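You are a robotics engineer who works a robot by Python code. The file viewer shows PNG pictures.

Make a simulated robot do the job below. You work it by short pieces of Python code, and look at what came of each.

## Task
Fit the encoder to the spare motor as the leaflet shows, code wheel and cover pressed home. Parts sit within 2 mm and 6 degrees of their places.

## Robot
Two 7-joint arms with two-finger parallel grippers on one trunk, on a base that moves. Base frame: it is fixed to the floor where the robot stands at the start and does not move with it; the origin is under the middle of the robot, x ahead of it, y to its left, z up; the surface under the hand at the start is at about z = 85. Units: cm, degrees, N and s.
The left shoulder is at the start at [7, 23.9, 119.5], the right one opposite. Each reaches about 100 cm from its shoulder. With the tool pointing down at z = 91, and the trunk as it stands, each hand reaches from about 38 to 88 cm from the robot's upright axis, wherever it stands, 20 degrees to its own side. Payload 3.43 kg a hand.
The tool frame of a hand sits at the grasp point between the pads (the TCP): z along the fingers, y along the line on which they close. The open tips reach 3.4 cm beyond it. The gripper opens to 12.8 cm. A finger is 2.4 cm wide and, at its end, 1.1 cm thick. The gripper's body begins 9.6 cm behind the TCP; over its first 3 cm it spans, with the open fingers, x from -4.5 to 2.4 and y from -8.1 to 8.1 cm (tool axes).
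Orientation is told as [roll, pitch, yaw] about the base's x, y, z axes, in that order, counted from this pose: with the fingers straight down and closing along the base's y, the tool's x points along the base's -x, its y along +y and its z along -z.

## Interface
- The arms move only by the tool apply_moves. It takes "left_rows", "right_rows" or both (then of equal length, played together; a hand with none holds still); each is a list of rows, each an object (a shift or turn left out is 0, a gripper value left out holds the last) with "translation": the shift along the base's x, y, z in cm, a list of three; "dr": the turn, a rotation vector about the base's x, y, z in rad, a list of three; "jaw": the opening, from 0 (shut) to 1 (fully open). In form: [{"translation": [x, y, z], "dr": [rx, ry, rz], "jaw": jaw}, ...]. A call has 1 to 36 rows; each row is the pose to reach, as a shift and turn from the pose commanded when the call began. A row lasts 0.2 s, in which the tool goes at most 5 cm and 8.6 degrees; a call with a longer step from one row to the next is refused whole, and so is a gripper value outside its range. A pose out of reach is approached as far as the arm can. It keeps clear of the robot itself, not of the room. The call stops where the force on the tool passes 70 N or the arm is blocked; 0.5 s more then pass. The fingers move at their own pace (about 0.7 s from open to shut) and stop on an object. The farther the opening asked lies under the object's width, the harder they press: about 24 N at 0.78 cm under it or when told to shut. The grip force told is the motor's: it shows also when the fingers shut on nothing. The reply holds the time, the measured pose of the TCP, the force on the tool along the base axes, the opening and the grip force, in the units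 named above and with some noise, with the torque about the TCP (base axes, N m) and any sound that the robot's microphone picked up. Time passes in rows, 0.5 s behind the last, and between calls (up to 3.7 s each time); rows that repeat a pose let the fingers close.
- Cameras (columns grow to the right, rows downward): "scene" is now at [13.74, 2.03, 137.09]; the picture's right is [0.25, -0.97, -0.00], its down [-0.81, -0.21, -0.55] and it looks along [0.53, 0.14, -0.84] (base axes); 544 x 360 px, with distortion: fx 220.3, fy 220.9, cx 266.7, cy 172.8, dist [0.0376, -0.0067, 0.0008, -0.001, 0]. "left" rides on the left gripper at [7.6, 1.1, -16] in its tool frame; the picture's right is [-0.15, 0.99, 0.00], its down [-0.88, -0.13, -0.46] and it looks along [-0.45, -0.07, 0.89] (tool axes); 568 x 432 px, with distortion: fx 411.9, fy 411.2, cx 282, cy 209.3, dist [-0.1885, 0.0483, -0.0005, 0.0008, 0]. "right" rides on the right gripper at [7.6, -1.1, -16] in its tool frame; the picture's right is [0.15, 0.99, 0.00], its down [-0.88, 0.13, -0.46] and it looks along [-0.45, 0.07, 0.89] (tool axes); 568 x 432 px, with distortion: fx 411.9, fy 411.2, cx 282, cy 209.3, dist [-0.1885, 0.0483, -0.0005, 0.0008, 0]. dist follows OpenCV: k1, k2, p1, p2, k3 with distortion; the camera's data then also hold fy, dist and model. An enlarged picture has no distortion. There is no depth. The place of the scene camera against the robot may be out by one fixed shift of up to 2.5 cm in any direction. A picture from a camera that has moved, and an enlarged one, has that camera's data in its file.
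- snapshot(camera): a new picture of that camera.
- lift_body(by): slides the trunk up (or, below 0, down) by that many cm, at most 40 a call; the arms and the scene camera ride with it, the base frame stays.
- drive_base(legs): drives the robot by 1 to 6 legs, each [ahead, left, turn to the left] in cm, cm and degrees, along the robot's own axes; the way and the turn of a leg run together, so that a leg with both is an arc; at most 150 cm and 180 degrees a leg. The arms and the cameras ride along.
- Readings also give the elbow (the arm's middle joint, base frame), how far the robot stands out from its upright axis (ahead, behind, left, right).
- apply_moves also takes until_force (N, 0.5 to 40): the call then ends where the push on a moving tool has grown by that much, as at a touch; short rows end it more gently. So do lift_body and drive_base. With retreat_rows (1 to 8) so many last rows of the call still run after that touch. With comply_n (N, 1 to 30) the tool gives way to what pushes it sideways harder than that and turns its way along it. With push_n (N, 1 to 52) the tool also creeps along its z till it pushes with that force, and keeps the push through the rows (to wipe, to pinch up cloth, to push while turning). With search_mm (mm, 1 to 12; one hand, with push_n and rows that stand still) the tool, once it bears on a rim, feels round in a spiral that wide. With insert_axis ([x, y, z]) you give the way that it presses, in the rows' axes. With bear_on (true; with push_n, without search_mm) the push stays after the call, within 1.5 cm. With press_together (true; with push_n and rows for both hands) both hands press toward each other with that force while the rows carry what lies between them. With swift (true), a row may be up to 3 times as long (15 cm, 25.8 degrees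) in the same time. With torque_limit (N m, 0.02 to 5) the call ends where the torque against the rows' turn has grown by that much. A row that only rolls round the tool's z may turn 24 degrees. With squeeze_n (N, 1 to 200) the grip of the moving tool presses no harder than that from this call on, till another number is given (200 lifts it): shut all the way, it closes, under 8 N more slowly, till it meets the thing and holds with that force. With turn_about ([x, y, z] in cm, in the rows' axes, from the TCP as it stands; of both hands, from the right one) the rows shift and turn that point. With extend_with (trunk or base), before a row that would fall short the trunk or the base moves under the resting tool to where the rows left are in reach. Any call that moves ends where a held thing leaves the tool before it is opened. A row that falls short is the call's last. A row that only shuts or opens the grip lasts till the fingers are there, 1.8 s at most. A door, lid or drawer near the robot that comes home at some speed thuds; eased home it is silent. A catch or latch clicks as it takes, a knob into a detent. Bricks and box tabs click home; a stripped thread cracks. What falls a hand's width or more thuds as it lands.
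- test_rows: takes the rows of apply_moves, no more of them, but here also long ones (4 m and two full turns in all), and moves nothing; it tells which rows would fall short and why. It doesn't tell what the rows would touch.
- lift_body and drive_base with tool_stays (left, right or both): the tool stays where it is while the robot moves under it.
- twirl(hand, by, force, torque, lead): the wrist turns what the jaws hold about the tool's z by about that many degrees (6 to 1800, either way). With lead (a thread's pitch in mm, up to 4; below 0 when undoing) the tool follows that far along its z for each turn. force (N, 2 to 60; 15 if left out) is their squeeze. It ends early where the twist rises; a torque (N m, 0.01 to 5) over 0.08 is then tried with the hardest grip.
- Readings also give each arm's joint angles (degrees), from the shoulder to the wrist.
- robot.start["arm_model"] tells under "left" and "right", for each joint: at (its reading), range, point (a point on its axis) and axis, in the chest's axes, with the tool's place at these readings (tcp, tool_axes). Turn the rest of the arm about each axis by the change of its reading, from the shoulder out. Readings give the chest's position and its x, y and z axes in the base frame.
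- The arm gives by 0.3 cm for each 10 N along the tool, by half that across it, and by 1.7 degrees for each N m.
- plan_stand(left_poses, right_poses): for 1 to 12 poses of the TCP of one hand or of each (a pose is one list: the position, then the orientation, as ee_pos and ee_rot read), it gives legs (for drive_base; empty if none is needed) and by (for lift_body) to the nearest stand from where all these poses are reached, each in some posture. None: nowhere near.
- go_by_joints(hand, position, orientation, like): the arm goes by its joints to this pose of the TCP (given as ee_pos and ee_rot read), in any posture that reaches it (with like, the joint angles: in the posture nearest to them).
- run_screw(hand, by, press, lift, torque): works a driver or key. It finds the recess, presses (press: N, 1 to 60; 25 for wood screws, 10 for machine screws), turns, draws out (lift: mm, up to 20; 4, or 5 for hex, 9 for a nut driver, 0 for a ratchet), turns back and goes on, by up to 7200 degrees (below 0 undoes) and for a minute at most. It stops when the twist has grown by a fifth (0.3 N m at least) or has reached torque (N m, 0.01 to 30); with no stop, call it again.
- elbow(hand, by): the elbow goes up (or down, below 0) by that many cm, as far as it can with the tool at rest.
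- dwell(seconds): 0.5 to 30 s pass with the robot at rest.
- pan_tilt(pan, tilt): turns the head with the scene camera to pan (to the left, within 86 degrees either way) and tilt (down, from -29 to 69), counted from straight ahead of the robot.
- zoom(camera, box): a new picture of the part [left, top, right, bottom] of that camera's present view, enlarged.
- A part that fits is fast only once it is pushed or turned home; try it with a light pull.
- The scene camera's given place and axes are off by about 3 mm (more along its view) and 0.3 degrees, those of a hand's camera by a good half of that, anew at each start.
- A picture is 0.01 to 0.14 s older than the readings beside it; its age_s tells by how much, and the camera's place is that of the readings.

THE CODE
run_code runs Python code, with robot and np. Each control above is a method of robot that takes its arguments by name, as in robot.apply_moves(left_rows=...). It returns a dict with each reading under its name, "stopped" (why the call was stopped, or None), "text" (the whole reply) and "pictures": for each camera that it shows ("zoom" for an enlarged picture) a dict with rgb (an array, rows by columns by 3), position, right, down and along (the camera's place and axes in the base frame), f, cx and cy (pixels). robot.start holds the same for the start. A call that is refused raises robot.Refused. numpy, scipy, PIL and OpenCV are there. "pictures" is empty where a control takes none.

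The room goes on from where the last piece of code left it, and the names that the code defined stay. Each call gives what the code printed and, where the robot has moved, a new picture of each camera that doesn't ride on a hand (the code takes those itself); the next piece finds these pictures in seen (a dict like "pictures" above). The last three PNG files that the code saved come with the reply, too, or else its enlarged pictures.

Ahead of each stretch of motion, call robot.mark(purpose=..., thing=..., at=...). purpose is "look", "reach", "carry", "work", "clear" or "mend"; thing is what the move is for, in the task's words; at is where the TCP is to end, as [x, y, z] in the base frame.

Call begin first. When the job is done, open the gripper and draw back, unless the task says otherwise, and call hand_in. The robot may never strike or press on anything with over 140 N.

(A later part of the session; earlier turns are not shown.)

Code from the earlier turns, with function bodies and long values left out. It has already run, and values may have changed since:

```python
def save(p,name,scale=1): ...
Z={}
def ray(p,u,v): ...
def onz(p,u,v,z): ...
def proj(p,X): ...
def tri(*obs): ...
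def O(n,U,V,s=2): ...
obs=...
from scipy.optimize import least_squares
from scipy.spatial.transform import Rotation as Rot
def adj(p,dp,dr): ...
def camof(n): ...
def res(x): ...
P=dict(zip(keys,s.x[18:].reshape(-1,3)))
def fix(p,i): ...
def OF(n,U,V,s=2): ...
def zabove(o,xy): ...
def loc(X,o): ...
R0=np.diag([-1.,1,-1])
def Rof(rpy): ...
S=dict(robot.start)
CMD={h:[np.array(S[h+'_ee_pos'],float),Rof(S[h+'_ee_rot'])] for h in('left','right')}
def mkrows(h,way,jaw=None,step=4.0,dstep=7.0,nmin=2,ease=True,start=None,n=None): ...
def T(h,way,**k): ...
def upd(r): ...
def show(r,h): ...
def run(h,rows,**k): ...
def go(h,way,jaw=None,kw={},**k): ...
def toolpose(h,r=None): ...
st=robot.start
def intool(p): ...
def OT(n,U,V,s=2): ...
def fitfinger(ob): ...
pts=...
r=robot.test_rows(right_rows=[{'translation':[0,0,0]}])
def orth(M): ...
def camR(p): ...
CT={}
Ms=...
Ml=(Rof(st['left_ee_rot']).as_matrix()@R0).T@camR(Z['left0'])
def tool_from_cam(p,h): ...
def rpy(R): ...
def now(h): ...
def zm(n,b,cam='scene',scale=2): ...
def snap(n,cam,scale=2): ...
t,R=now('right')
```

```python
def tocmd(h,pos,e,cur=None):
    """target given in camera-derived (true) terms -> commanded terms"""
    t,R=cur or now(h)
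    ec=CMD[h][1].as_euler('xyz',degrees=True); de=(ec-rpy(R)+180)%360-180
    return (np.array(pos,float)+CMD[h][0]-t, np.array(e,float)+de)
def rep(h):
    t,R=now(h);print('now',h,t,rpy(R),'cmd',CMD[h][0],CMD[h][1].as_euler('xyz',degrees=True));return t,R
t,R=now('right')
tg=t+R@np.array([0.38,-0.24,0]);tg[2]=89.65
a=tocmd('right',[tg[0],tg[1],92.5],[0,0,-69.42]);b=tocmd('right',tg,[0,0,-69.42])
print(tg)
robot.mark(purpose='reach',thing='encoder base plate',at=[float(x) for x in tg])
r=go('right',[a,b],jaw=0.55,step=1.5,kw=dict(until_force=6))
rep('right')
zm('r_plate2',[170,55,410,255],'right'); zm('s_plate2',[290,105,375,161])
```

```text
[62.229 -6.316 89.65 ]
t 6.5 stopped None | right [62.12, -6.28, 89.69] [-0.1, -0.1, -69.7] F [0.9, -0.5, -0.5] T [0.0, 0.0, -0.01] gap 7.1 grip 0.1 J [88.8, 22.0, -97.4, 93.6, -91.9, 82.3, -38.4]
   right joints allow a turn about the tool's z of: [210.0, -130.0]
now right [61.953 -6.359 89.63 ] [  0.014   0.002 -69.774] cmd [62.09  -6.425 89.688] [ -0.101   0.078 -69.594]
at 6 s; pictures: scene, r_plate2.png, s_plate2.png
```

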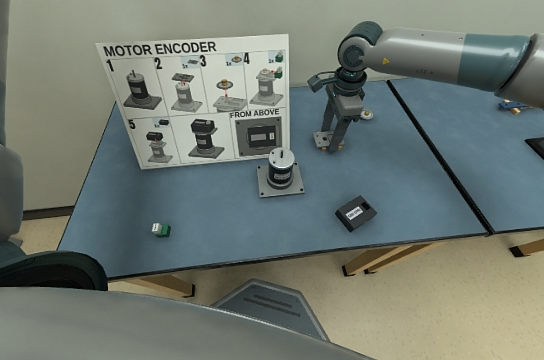

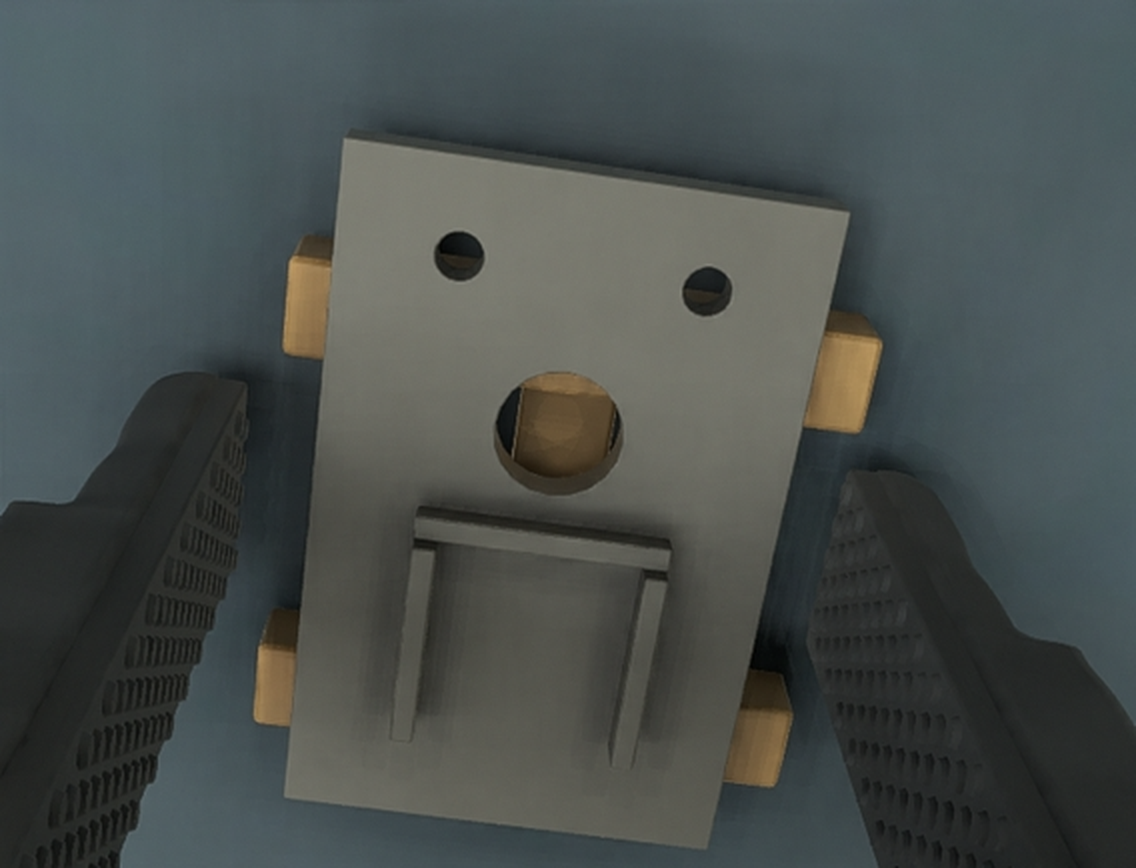

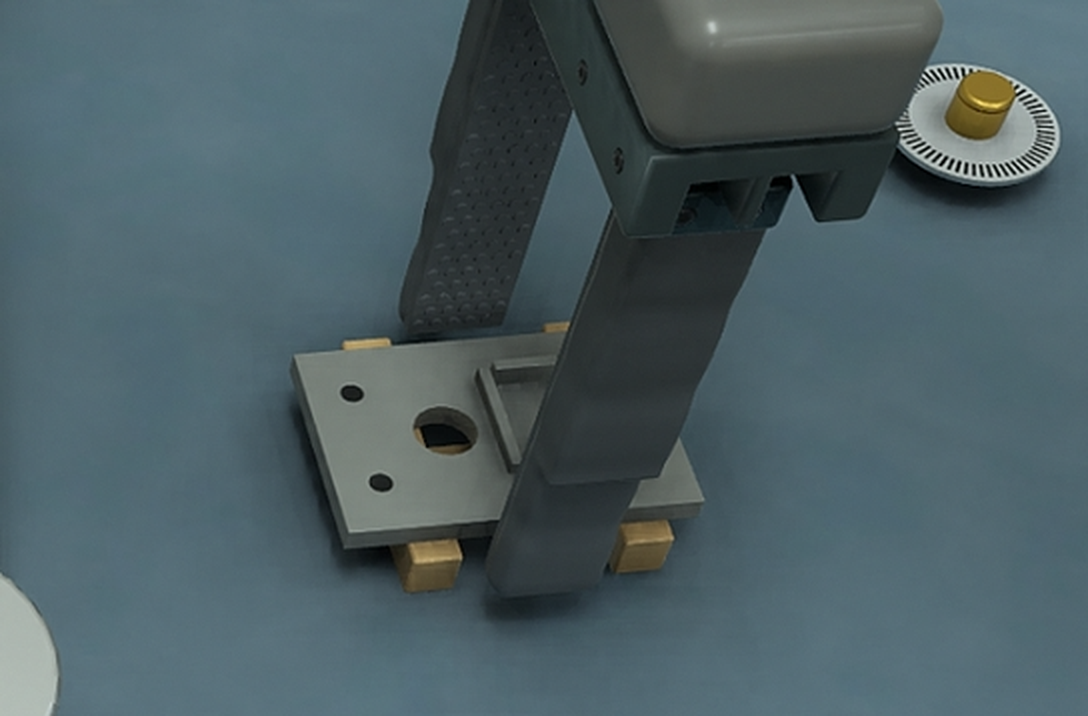

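```python
pts2=dict(pl_NL=(343,138),pl_FL=(850,212),pl_FR=(709,849),pl_NR=(285,797),pl_hole=(558.5,433),pl_hN=(459,256),pl_hF=(707.5,291))
t,R=now('right')
for k,uv in pts2.items():
    X=onz(*O('r_plate2',*uv),86.8)
    print(k,X,X-onz(*O('r_plate1',*pts[k]),86.8),R.T@(X-t))
    obs[k].append(('r_plate2',*uv))
print(Z['s_plate2']['position'])
```

```text
pl_NL [58.069 -3.429 86.8  ] [-0.222 -0.018  0.   ] [ 4.092 -2.632  2.83 ]
pl_FL [63.232 -1.492 86.8  ] [-0.231 -0.027  0.   ] [4.125 2.882 2.831]
pl_FR [66.157 -9.229 86.8  ] [-0.227  0.012  0.   ] [-4.146  2.952  2.831]
pl_NR [ 60.979 -11.161  86.8  ] [-0.237  0.035  0.   ] [-4.169 -2.575  2.829]
pl_hole [61.679 -5.205 86.8  ] [-0.236 -0.016  0.   ] [1.178 0.141 2.83 ]
pl_hN [59.732 -3.949 86.8  ] [-0.231 -0.024  0.   ] [ 3.03  -1.251  2.83 ]
pl_hF [62.326 -2.972 86.8  ] [-0.235 -0.025  0.   ] [3.05  1.52  2.831]
[ 13.81   2.12 137.14]
at 6 s; pictures: none, as the robot has not moved
```

```python
def cmdtool(h): return CMD[h][0].copy(),CMD[h][1].as_matrix()@R0
def cE(h): return CMD[h][1].as_euler('xyz',degrees=True)
robot.mark(purpose='reach',thing='encoder base plate',at=[float(x) for x in CMD['right'][0]])
r=run('right',[{'jaw':0.0}])
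zm('r_plate3',[170,55,410,255],'right')
if 5.1<S['right_finger_gap']<5.7:
    t,R=cmdtool('right')
    shaft=np.array([45.24,5.03,97.97])
    tg=shaft-R@np.array([1.178,0.09,0]);tg[2]=102.3
    robot.mark(purpose='carry',thing='encoder base plate',at=[float(tg[0]),float(tg[1]),98.9])
    e=[0,0,-69.3]
    r=go('right',[([t[0],t[1],95],e),([t[0]-3,t[1]+2,103.5],e),([tg[0]+1.5,tg[1]-1,103.5],e),(tg,e)],step=3.5)
    rep('right')
    zm('r_plate4',[170,40,410,240],'right'); zm('s_plate4',[240,120,325,176])
```

```text
t 7.4 stopped None | right [61.87, -6.32, 89.72] [-0.1, -0.1, -69.7] F [0.0, 1.1, 0.6] T [-0.01, -0.01, 0.0] gap 5.51 grip 24.0 J [88.8, 22.0, -97.4, 93.7, -91.8, 82.3, -38.4]
   right joints allow a turn about the tool's z of: [210.0, -130.0]
t 10.3 stopped None | right [45.58, 3.96, 102.32] [-0.4, 0.0, -69.2] F [0.3, -0.8, -1.1] T [-0.01, 0.01, -0.02] gap 5.51 grip 23.9 J [100.4, 12.0, -90.0, 114.1, -79.8, 88.0, -8.9]
   right joints allow a turn about the tool's z of: [230.0, -160.0]
now right [ 45.632   3.774 102.419] [ -0.216  -0.02  -69.289] cmd [ 45.566   3.895 102.3  ] [  0.    0.  -69.3]
at 10 s; pictures: scene, r_plate3.png, r_plate4.png, s_plate4.png
```

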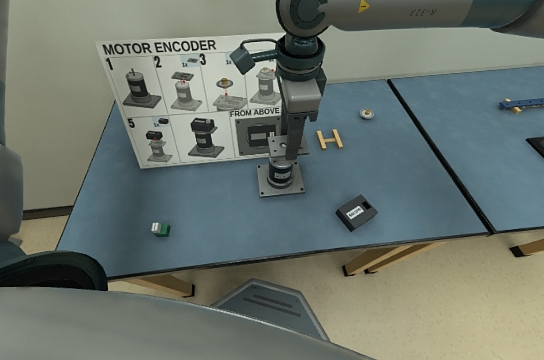

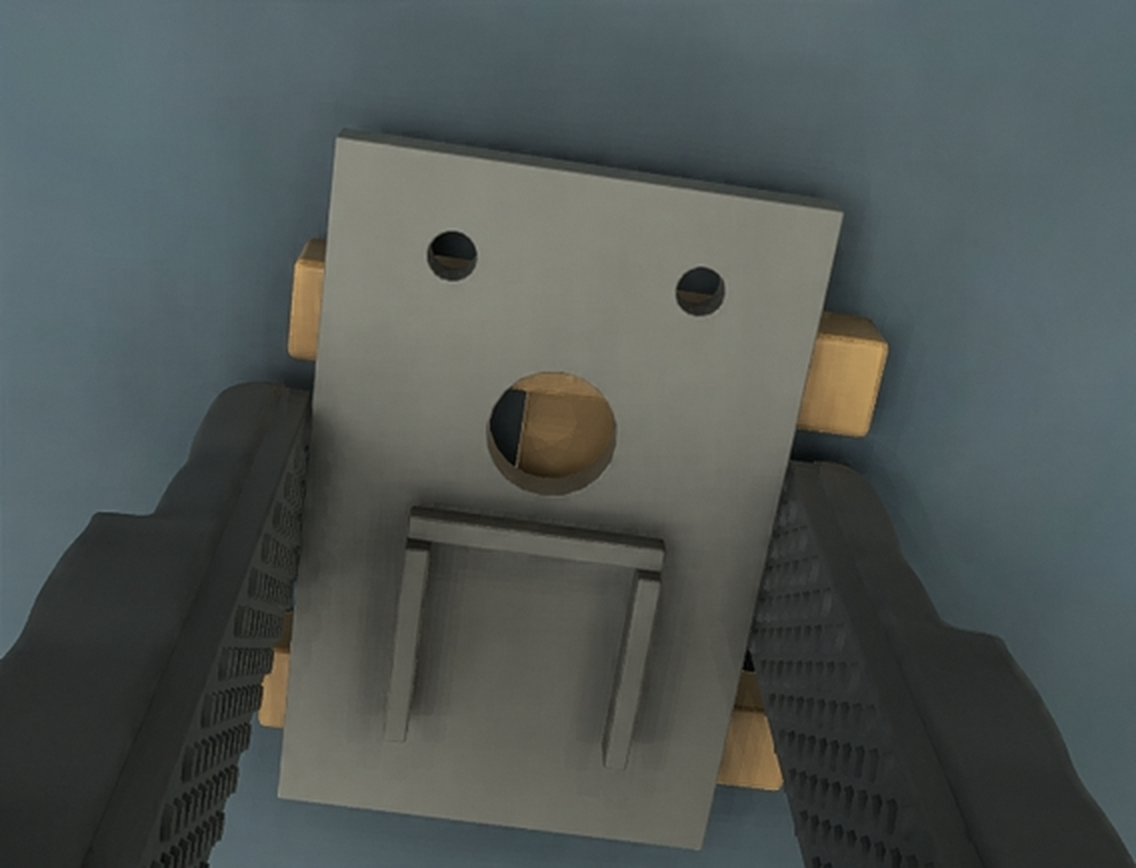

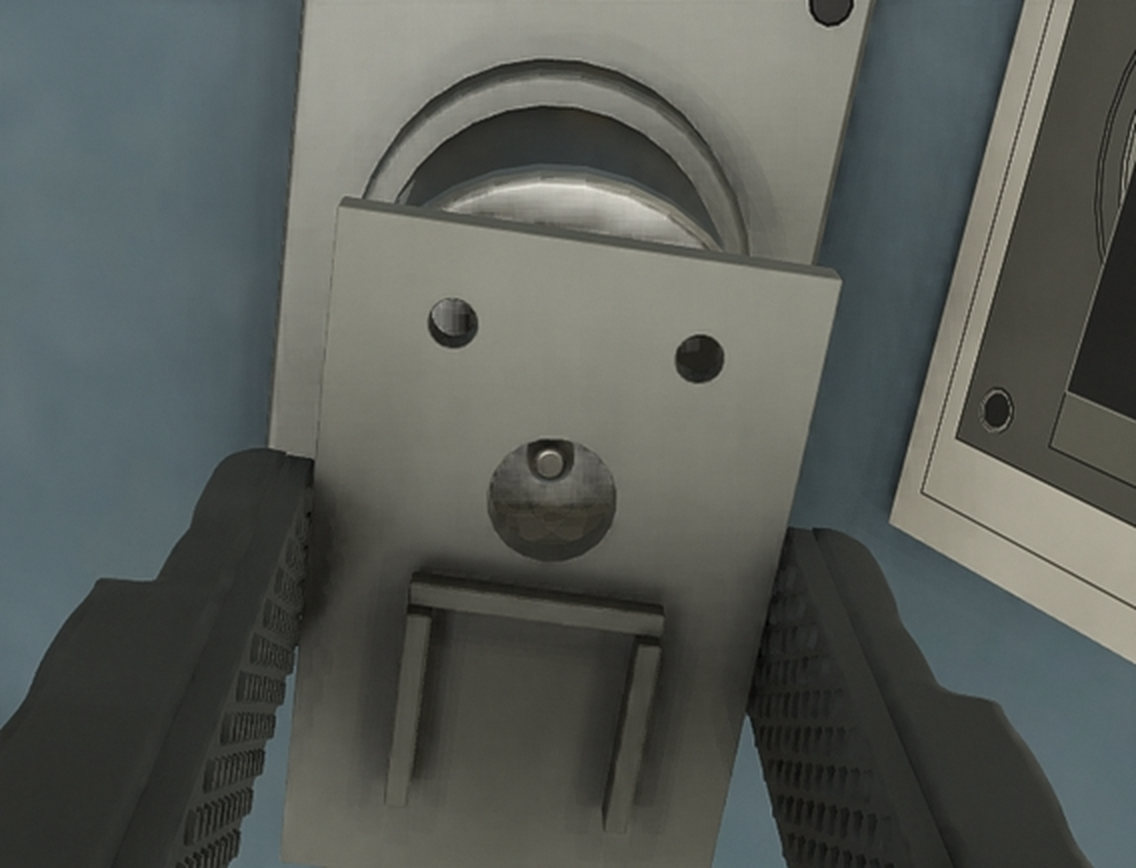

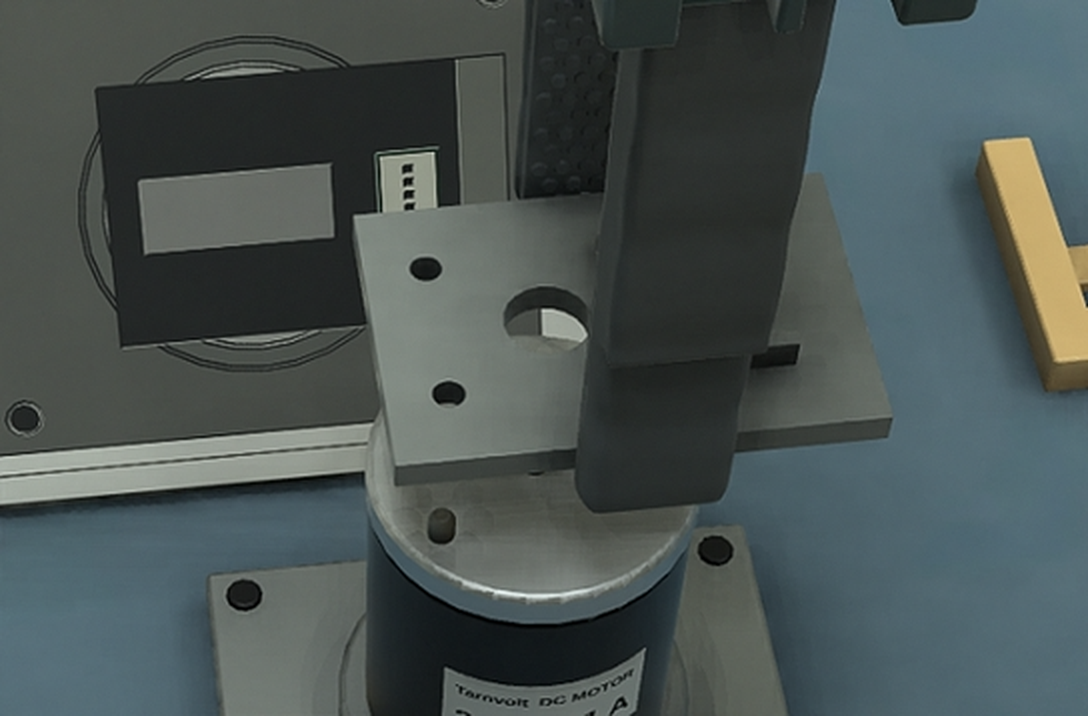

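```python
pts4=dict(pl_NL=(338,206),pl_FL=(841,280),pl_NR=(283,862),pl_hole=(551.5,499),pl_hN=(453,323),pl_hF=(699.5,358.5))
H={k:onz(*OT('r_plate4',*uv),2.87) for k,uv in pts4.items()}
for k in H: print(k,H[k])
print('hole line yaw',np.degrees(np.arctan2(*(H['pl_hF']-H['pl_hN'])[:2])), np.degrees(np.arctan2(*(H['pl_FL']-H['pl_NL'])[:2])))
for z in(4.1,4.3,4.5): print('shaft',onz(*OT('r_plate4',549.5,461),z))
# scene view: held plate vs motor
sp=dict(pl_FL=(354,215),pl_NL=(395,467),pl_NR=(892,418),pl_FR=(821,173),pl_hF=(426,268),pl_hN=(449,393),pl_hole=(546,319))
for z in(99.3,99.4,99.5):
    W={k:onz(*OF('s_plate4',*uv),z) for k,uv in sp.items()}
    print(z,'len',np.linalg.norm(W['pl_NR']-W['pl_NL']),'wid',np.linalg.norm(W['pl_FL']-W['pl_NL']),W['pl_hole'],W['pl_hN'],W['pl_hF'],np.degrees(np.arctan2(*(W['pl_NR']-W['pl_NL'])[[1,0]])))
print('pinN',onz(*OF('s_plate4',441,514),95.95),'bolts',onz(*OF('s_plate4',244,593),86.08),onz(*OF('s_plate4',715,549),86.08))
b1=onz(*OF('motor',260,322),86.08);b2=onz(*OF('motor',699,280),86.08);b3=onz(*OF('motor',770,590),86.08);b4=onz(*OF('motor',297,638),86.08)
print(b1,b2,b3,b4,(b1+b2+b3+b4)/4,np.degrees(np.arctan2(*(b2-b1+b3-b4)[[1,0]])),np.degrees(np.arctan2(*(b1-b4+b2-b3)[[1,0]]))-90)
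```

```text
pl_NL [ 4.077 -2.704  2.87 ]
pl_FL [4.104 2.812 2.87 ]
pl_NR [-4.217 -2.627  2.87 ]
pl_hole [1.156 0.061 2.87 ]
pl_hN [ 3.014 -1.326  2.87 ]
pl_hF [3.025 1.447 2.87 ]
hole line yaw 0.2387056038743698 0.2777084883987007
shaft [1.215 0.039 4.1  ]
shaft [1.151 0.05  4.3  ]
shaft [1.087 0.061 4.5  ]
99.3 len 8.375883920731097 wid 5.602515664896091 [45.396  5.129 99.3  ] [43.409  6.377 99.3  ] [46.015  7.382 99.3  ] -68.74857167973059
99.4 len 8.35327294778655 wid 5.587391490382769 [45.311  5.118 99.4  ] [43.329  6.362 99.4  ] [45.928  7.364 99.4  ] -68.74857167973062
99.5 len 8.33066197484201 wid 5.57226731586947 [45.226  5.107 99.5  ] [43.249  6.348 99.5  ] [45.841  7.347 99.5  ] -68.74857167973056
pinN [43.361  6.393 95.95 ] bolts [47.444 11.393 86.08 ] [51.113  1.683 86.08 ]
[47.429 11.406 86.08 ] [51.126  1.681 86.08 ] [43.269 -1.274 86.08 ] [39.601  8.45  86.08 ] [45.356  5.066 86.08 ] -69.25852998524647 -69.35293054396938
at 10 s; pictures: none, as the robot has not moved
```

```python
t,R=cmdtool('right')
r=go('right',[([t[0]+0.02,t[1],99.75],[0,0,-69.55])],step=1.0,kw=dict(until_force=3))
rep('right')
zm('r_plate5',[245,85,345,161],'right'); zm('s_plate5',[245,130,330,186])
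```

```text
t 11.9 stopped None | right [45.64, 4.11, 99.86] [-0.3, 0.0, -69.2] F [0.0, 0.4, -0.7] T [0.0, -0.01, 0.03] gap 5.51 grip 24.0 J [98.3, 11.8, -91.7, 114.6, -82.7, 86.8, -8.3]
   right joints allow a turn about the tool's z of: [180.0, -160.0]
now right [45.686  3.932 99.697] [ -0.167  -0.074 -69.325] cmd [45.586  3.895 99.75 ] [  0.     0.   -69.55]
at 12 s; pictures: scene, r_plate5.png, s_plate5.png
```

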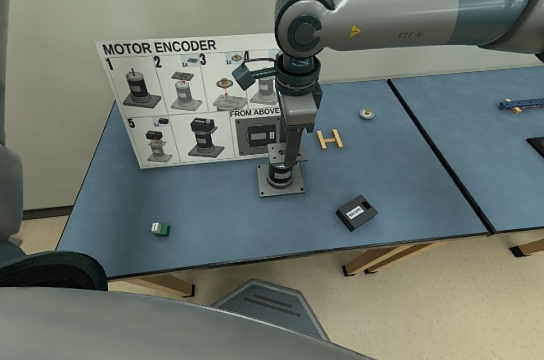

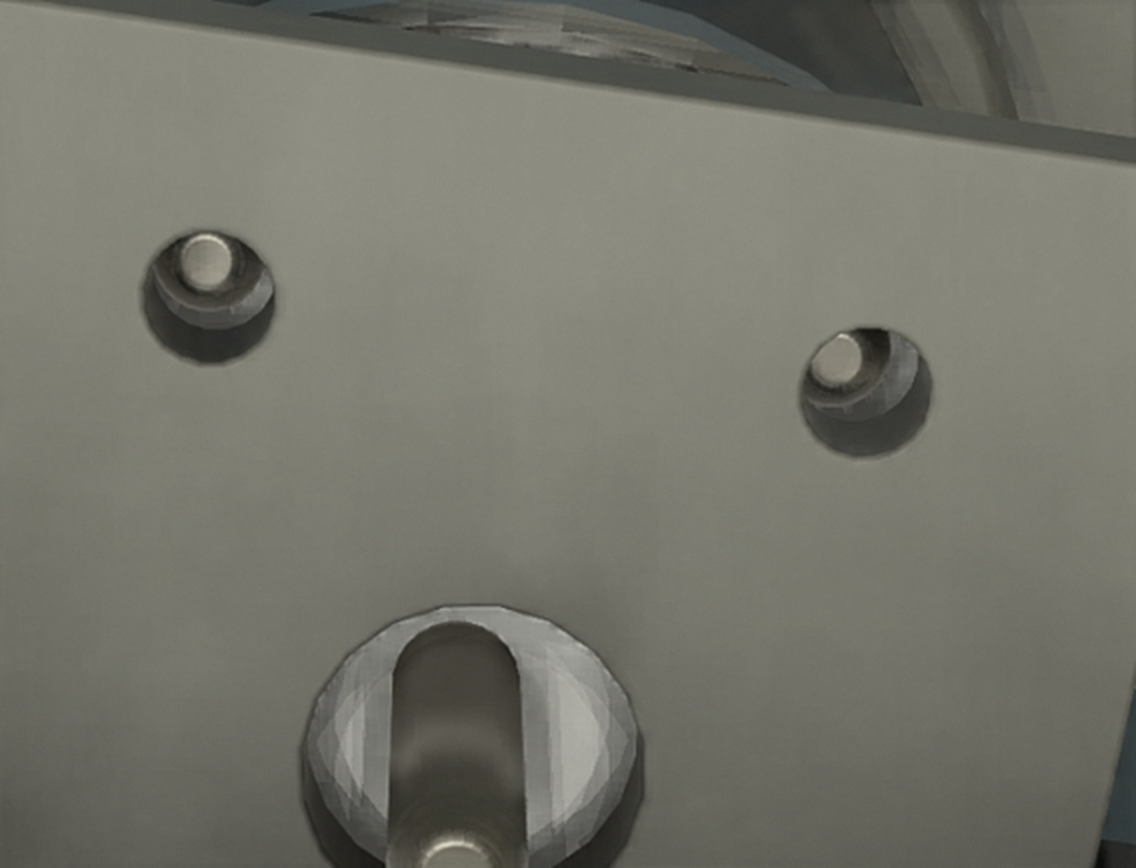

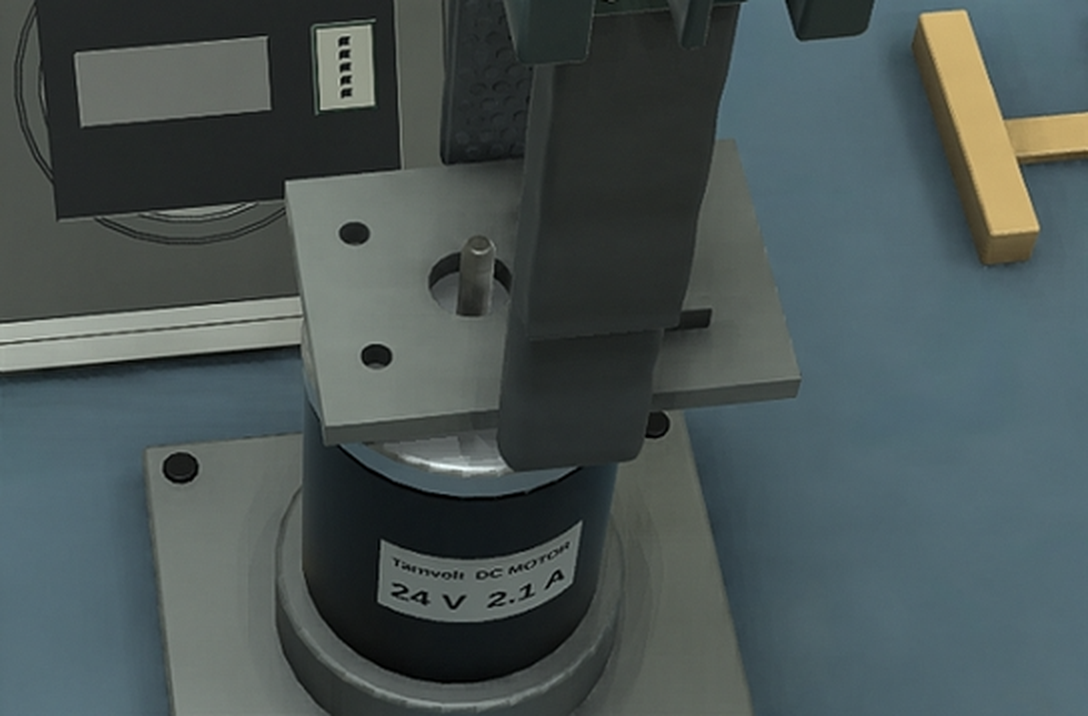

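```python
hn=onz(*OT('r_plate5',208.5,297),2.87);hf=onz(*OT('r_plate5',866,392),2.87);print(hn,hf,np.linalg.norm(hn-hf))
for z in(3.5,3.6,3.7,3.8,3.9):
    a=onz(*OT('r_plate5',207,262),z);b=onz(*OT('r_plate5',837,360),z);print(z,a-hn,b-hf,np.linalg.norm(a-b))
```

```text
[ 3.009 -1.325  2.87 ] [3.019 1.449 2.87 ] 2.773387904250889
3.5 [-0.006 -0.033  0.63 ] [-0.035 -0.065  0.63 ] 2.7408329367425917
3.6 [-0.03  -0.034  0.73 ] [-0.058 -0.052  0.73 ] 2.7548884902643485
3.7 [-0.053 -0.035  0.83 ] [-0.082 -0.04   0.83 ] 2.7689440437861057
3.8 [-0.077 -0.037  0.93 ] [-0.106 -0.027  0.93 ] 2.7829995973078616
3.9 [-0.1   -0.038  1.03 ] [-0.129 -0.014  1.03 ] 2.7970551508296184
at 12 s; pictures: none, as the robot has not moved
```

```python
t,R=cmdtool('right')
d=R@np.array([-0.07,-0.035,0])
rows=[{'translation':[float(d[0]),float(d[1]),z]} for z in(-0.1,-0.25,-0.4,-0.55,-0.7,-0.8,-0.9,-1.0,-1.1)]
r=run('right',rows,until_force=4)
rep('right')
zm('r_plate6',[245,85,345,161],'right'); zm('s_plate6',[245,130,330,186])
```

```text
t 14.5 stopped stopped in row 9 (right hand): the force on the tool changed by as much as was asked; the commanded pose now lies on the row's line, as far along as the tool got | right [45.59, 4.03, 98.93] [-0.2, 0.0, -69.4] F [-0.6, 2.0, -0.8] T [0.04, -0.02, -0.02] gap 5.51 grip 24.2 J [97.5, 12.0, -92.2, 114.9, -83.7, 86.4, -8.1]
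   right joints allow a turn about the tool's z of: [180.0, -160.0] | stopped in row 9 (right hand): the force on the tool changed by as much as was asked; the commanded pose now lies on the row's line, as far along as the tool got
now right [45.561  3.939 98.995] [ -0.176   0.087 -69.386] cmd [45.59  4.03 98.93] [ -0.2   0.  -69.4]
at 14 s; pictures: scene, r_plate6.png, s_plate6.png
```

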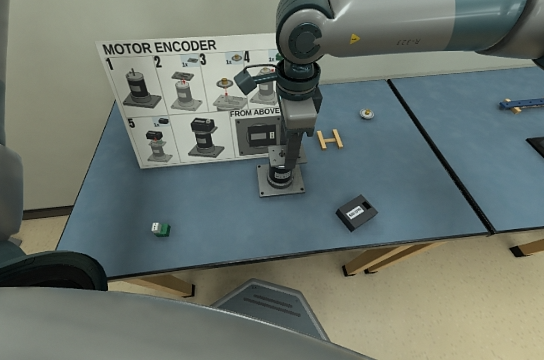

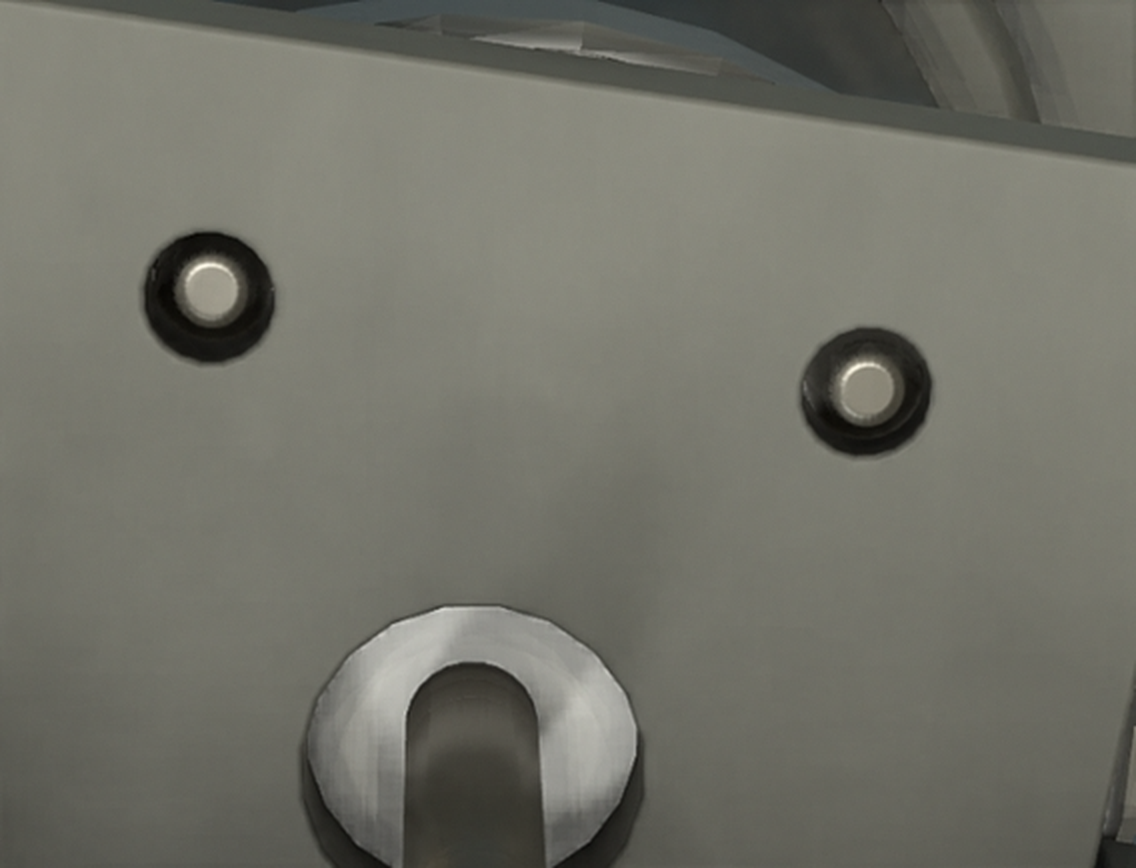

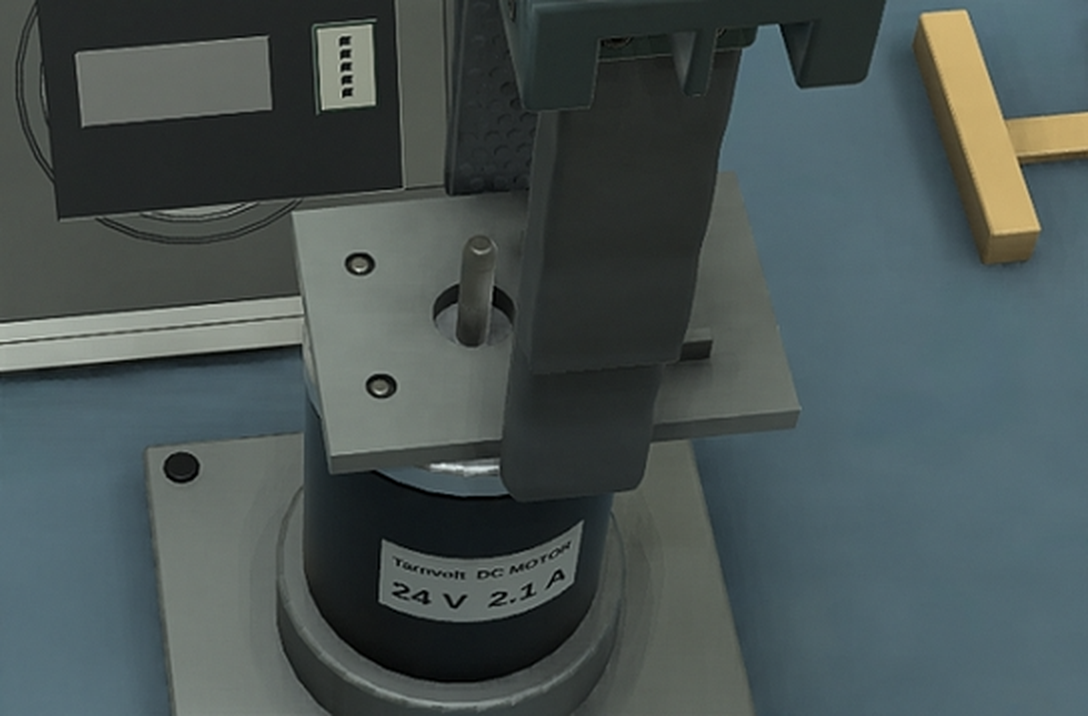

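```python
CMD['right']=[np.array([45.578,3.817,98.95]),Rof([0,0,-69.55])]
zm('r_plate7',[170,40,410,240],'right')
t,R=cmdtool('right'); SHAFT=t+R@np.array([1.156,0.061,0]); print(SHAFT)
robot.mark(purpose='clear',thing='encoder base plate',at=[float(t[0]),float(t[1]),103.])
rows=[{'jaw':0.56}]
r=run('right',rows)
e=[0,0,-69.4]
w=np.array([76.38,-17.44,0])-R@np.array([-0.14,0.07,0])
robot.mark(purpose='reach',thing='code wheel',at=[float(w[0]),float(w[1]),89.85])
rows=mkrows('right',[([t[0],t[1],105],e),([t[0]+8,t[1]-7,105],e),([w[0]-1,w[1]+1,97],e),([w[0],w[1],93],e)])
for i,x in enumerate(rows): x['jaw']=0.56 if i<4 else 0.28
r=run('right',rows)
rep('right')
zm('r_wheel1',[205,100,365,222],'right'); zm('s_motor7',[240,130,325,186])
```

```text
[45.231  4.921 98.95 ]
t 14.8 stopped None | right [45.57, 4.0, 98.96] [-0.3, 0.0, -69.4] F [0.7, -0.5, -0.3] T [-0.01, 0.03, 0.0] gap 7.11 grip 0.0 J [97.5, 12.1, -92.2, 114.9, -83.6, 86.4, -8.2]
   right joints allow a turn about the tool's z of: [180.0, -160.0]
t 18.1 stopped None | right [76.29, -17.28, 93.0] [-0.2, 0.1, -69.3] F [-0.1, -0.1, -0.3] T [-0.01, -0.03, 0.02] gap 3.65 grip 0.1 J [89.4, 21.5, -93.1, 61.9, -88.9, 86.9, -70.4]
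   right joints allow a turn about the tool's z of: [240.0, -100.0]
now right [ 76.199 -17.443  93.002] [ -0.236   0.106 -69.249] cmd [ 76.265 -17.333  93.   ] [  0.    0.  -69.4]
at 18 s; pictures: scene, r_plate7.png, r_wheel1.png, s_motor7.png
```

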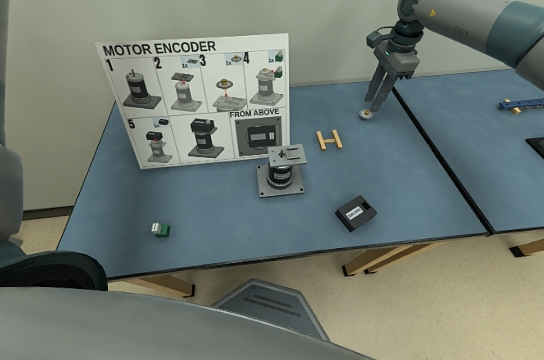

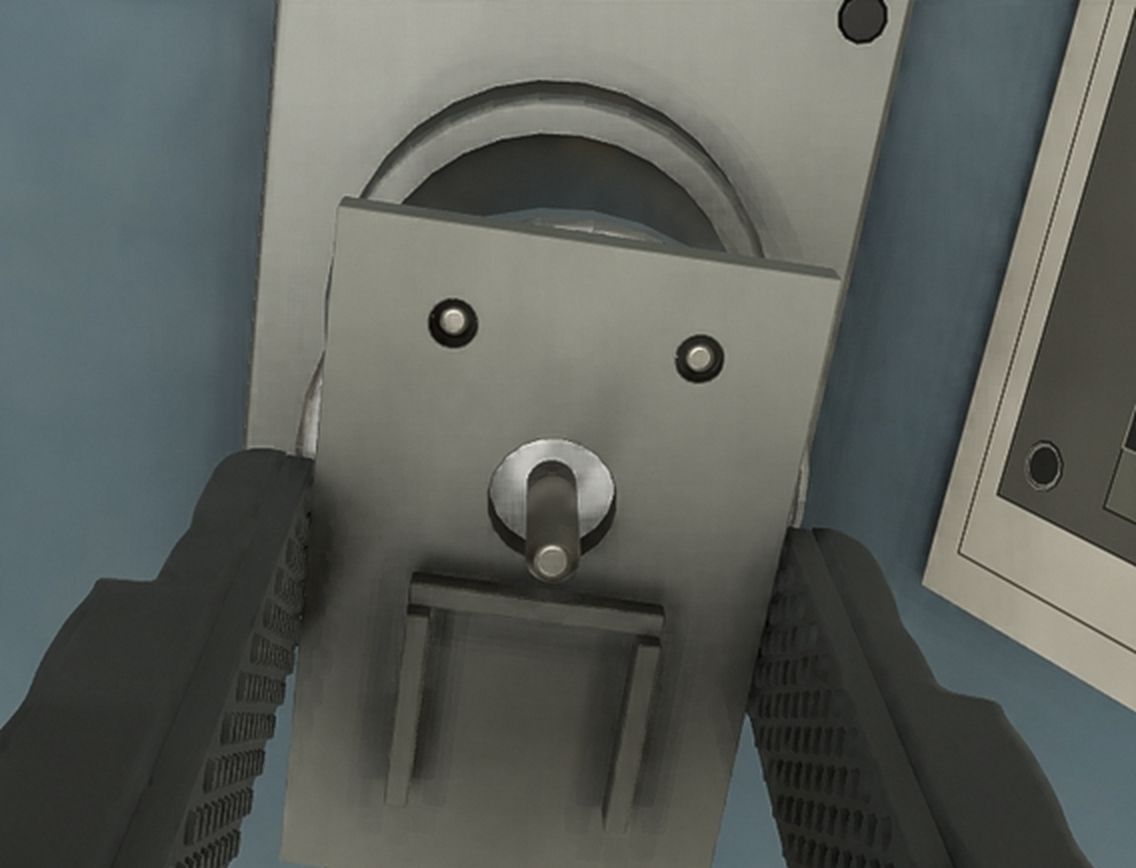

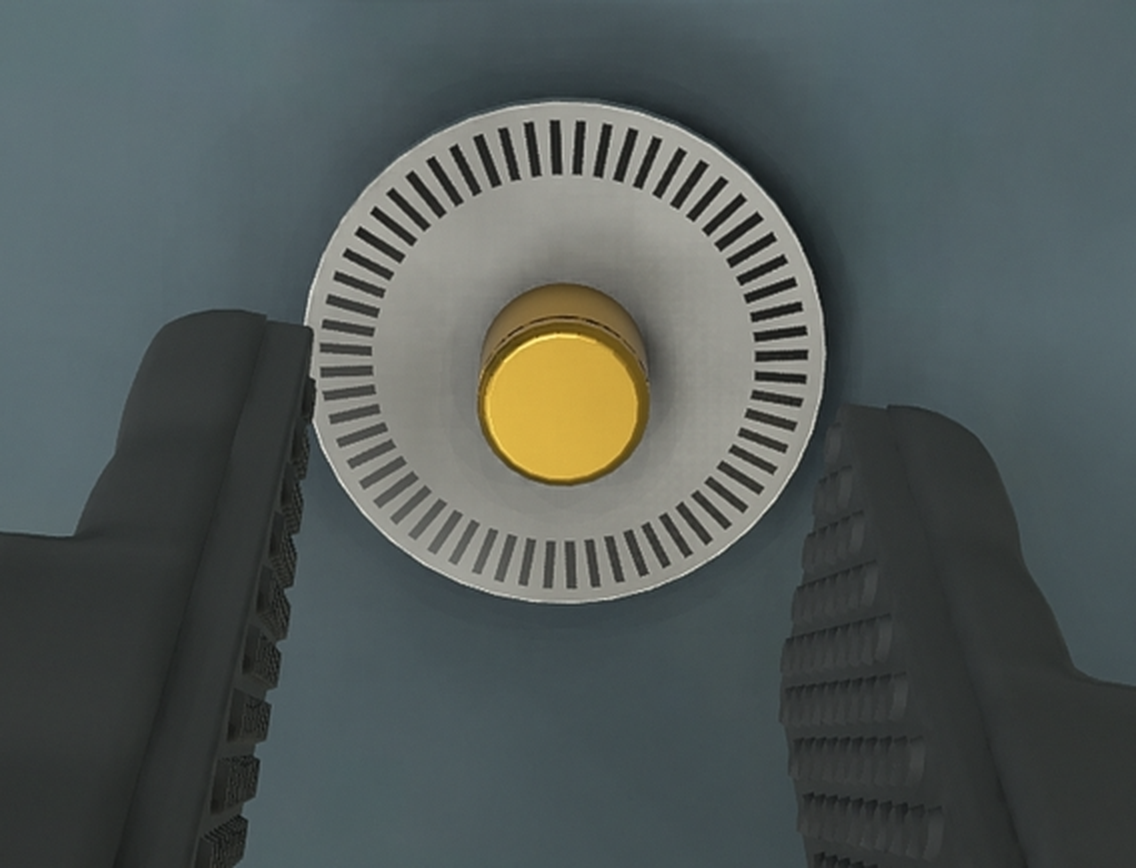

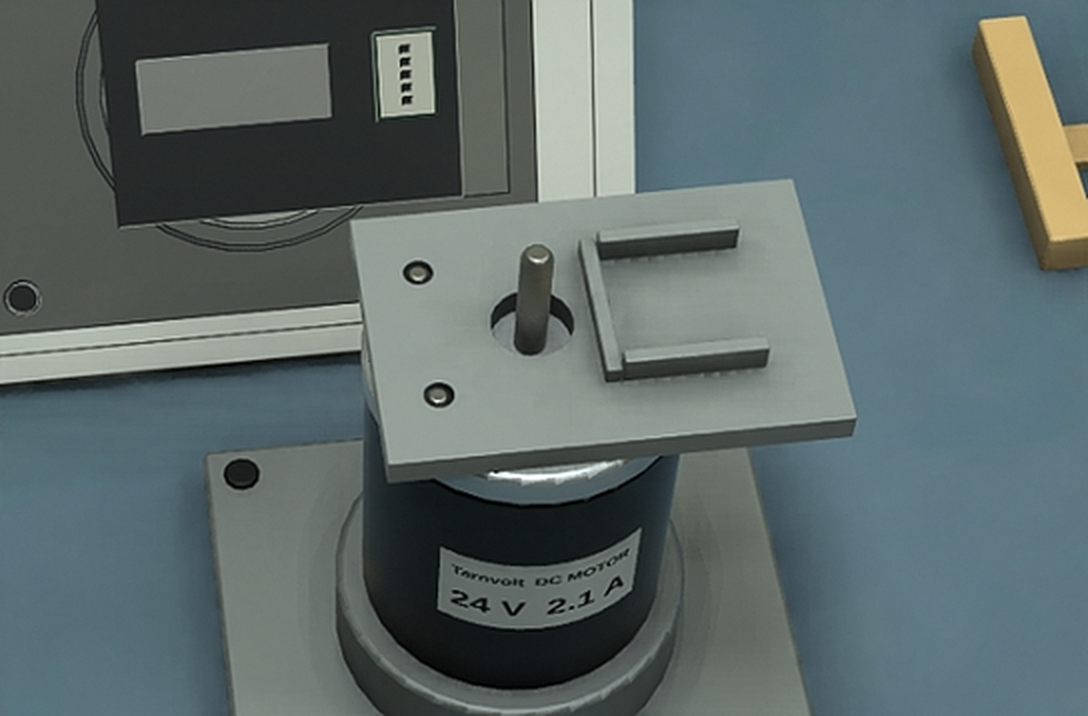

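```python
from scipy.ndimage import map_coordinates,gaussian_filter
from PIL import ImageDraw
def fitcircle(p,c,rad,z,angs=None,win=0.12,sign=0,it=2):
    g=gaussian_filter(p['rgb'].astype(float).mean(2),0.6)
    angs=np.radians(np.arange(0,360,4) if angs is None else angs); c=np.array(c,float)
    for _ in range(it):
        E=[]
        for a in angs:
            rr=rad+np.linspace(-win,win,41);d=np.array([np.cos(a),np.sin(a)])
            uv=proj(p,np.c_[c[0]+rr*d[0],c[1]+rr*d[1],np.full(41,z)])
            v=map_coordinates(g,[uv[:,1],uv[:,0]],order=1,mode='nearest');gr=np.gradient(v)
            gr=np.abs(gr) if sign==0 else sign*gr
            i=np.argmax(gr);lo,hi=max(i-3,0),min(i+4,41);wg=np.clip(gr[lo:hi]-gr[i]*.5,0,None)
            if wg.sum()>0: E.append(c+d*np.average(rr[lo:hi],weights=wg))
        E=np.array(E)
        s=least_squares(lambda x:np.linalg.norm(E-x[:2],axis=1)-x[2],[*c,rad],loss='cauchy',f_scale=.01)
        c,rad=s.x[:2],s.x[2]
    return c,rad,np.median(np.abs(s.fun))
p=intool(Z['r_wheel1'])
c0=onz(*OT('r_wheel1',565,352),6.78);print(c0)
for z in(6.6,6.78,6.9): print(z,fitcircle(p,c0[:2],2.19,z,sign=-1))
for z in(5.6,5.7,5.8): print('hub top',z,onz(*OT('r_wheel1',563.5,407),z))
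print('disc dia from start cams',fitcircle(fix(Z['r_wheel'],2),P['w_disc'][:2],2.19,86.15,sign=-1),fitcircle(fix(Z['l_wheel'],1),P['w_disc'][:2],2.19,86.15,sign=-1))
for z in(0.7,0.8,0.9,1.0): print('shaft top',z,onz(*OT('r_plate7',550,559.5),z))
```

```text
[0.007 0.162 6.78 ]
6.6 (array([-0.025,  0.153]), np.float64(2.1595148000460247), np.float64(0.0021832863720803175))
6.78 (array([-0.085,  0.163]), np.float64(2.1767545764822382), np.float64(0.002152126409751043))
6.9 (array([-0.126,  0.17 ]), np.float64(2.1881330153984435), np.float64(0.0020744484832915244))
hub top 5.6 [-0.052  0.153  5.6  ]
hub top 5.7 [-0.088  0.159  5.7  ]
hub top 5.8 [-0.123  0.165  5.8  ]
disc dia from start cams (array([ 76.474, -17.366]), np.float64(2.1939232488507847), np.float64(0.0033495677083084097)) (array([ 76.491, -17.379]), np.float64(2.2029712273104325), np.float64(0.00335103730747055))
shaft top 0.7 [1.24  0.012 0.7  ]
shaft top 0.8 [1.201 0.019 0.8  ]
shaft top 0.9 [1.163 0.026 0.9  ]
shaft top 1.0 [1.125 0.032 1.   ]
at 18 s; pictures: none, as the robot has not moved
```

```python
t,R=cmdtool('right')
tg=t+R@np.array([0.045,0.10,0]);tg[2]=89.85
robot.mark(purpose='reach',thing='code wheel',at=[float(x) for x in tg])
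r=go('right',[(tg,[0,0,-69.4])],jaw=0.22,step=1.2,kw=dict(until_force=4))
if r['stopped'] is None:
    r=run('right',[{'jaw':0.0}])
zm('r_wheel2',[195,115,375,252],'right'); zm('s_wheel2',[325,85,410,141])
```

```text
t 19.9 stopped None | right [76.34, -17.14, 89.68] [0.1, 0.2, -69.4] F [-0.9, -0.5, -0.8] T [-0.02, -0.02, 0.02] gap 2.81 grip 0.0 J [86.9, 21.2, -93.7, 61.4, -90.4, 84.1, -70.4]
   right joints allow a turn about the tool's z of: [240.0, -100.0]
t 20.5 stopped None | right [76.29, -17.16, 89.64] [0.1, 0.2, -69.4] F [0.7, 0.3, -0.4] T [0.01, -0.04, 0.01] gap 1.29 grip 24.4 J [86.9, 21.2, -93.7, 61.5, -90.4, 84.1, -70.4]
   right joints allow a turn about the tool's z of: [240.0, -100.0]
at 21 s; pictures: scene, r_wheel2.png, s_wheel2.png
```

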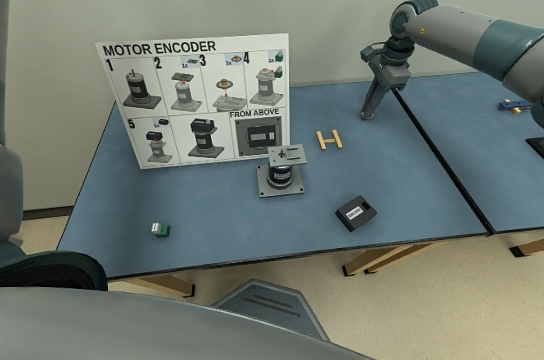

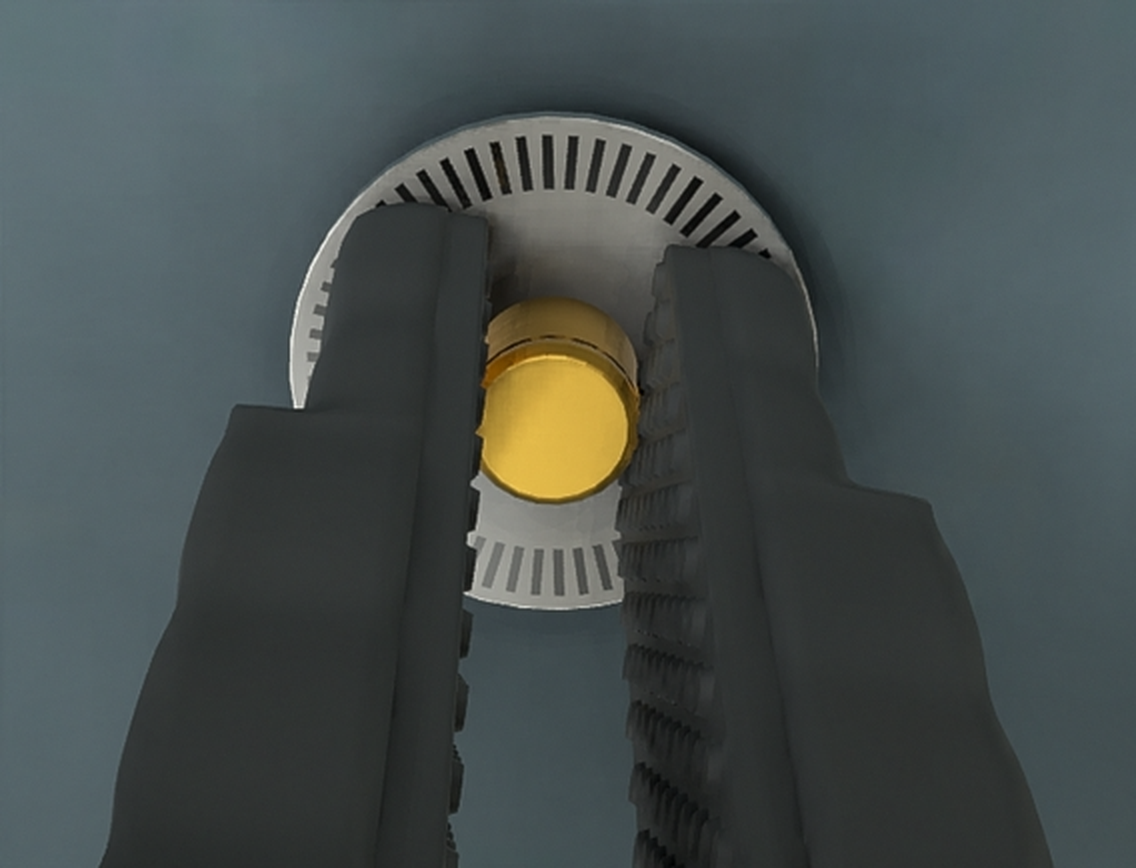

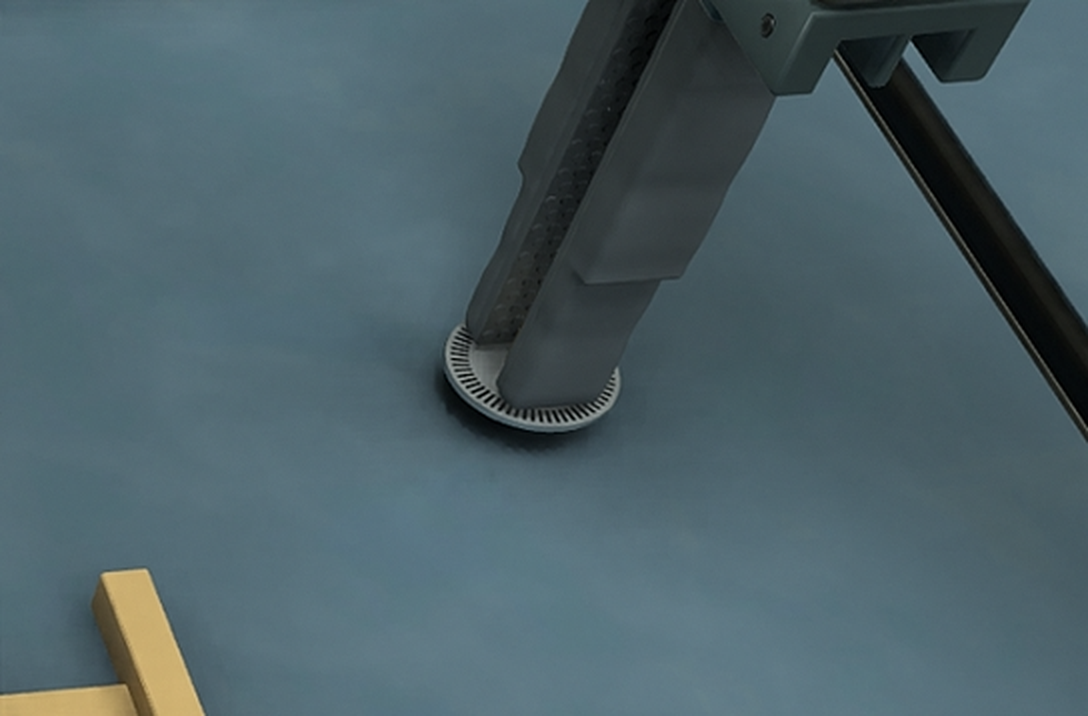

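```python
p=intool(Z['r_wheel2'])
angs=np.r_[np.arange(-40,41,2),np.arange(168,196,2),np.arange(-88,-60,2),np.arange(66,84,2)]
for z in(3.5,3.6,3.7): print(z,fitcircle(p,[-0.14,0.06],2.18,z,angs=angs,sign=-1,win=.1))
for z in(2.4,2.5,2.6): print('hub top',z,onz(*OT('r_wheel2',553,426),z))
cw,_,_=fitcircle(p,[-0.14,0.06],2.18,3.55,angs=angs,sign=-1,win=.1)
t,R=cmdtool('right');e=[0,0,-69.4]
tg=SHAFT-R@np.array([cw[0],cw[1],0]);tg[2]=103.3;print(tg)
robot.mark(purpose='carry',thing='code wheel',at=[float(tg[0]),float(tg[1]),101.])
r=go('right',[([t[0],t[1],95],e),([t[0]-8,t[1]+5,104.5],e),([tg[0]+2,tg[1]-1.5,104.8],e),(tg,e)])
rep('right')
zm('r_wheel3',[170,55,410,255],'right'); zm('s_wheel3',[240,120,325,176])
```

```text
3.5 (array([-0.23 ,  0.081]), np.float64(2.173986110608201), np.float64(0.003340546927750987))
3.6 (array([-0.27 ,  0.085]), np.float64(2.184629099622005), np.float64(0.0032278255689057733))
3.7 (array([-0.308,  0.092]), np.float64(2.1945859832115886), np.float64(0.0038418985920722903))
hub top 2.4 [-0.219  0.074  2.4  ]
hub top 2.5 [-0.261  0.081  2.5  ]
hub top 2.6 [-0.304  0.087  2.6  ]
[ 45.065   5.126 103.3  ]
t 23.8 stopped None | right [44.95, 5.13, 103.18] [0.1, 0.1, -69.4] F [-0.3, 0.6, -0.2] T [-0.02, 0.01, 0.0] gap 1.28 grip 24.3 J [100.8, 10.5, -88.8, 113.7, -79.4, 88.6, -7.5]
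   right joints allow a turn about the tool's z of: [230.0, -160.0]
now right [ 45.078   4.985 103.081] [  0.143   0.013 -69.329] cmd [ 45.065   5.126 103.3  ] [  0.    0.  -69.4]
at 24 s; pictures: scene, r_wheel3.png, s_wheel3.png
```

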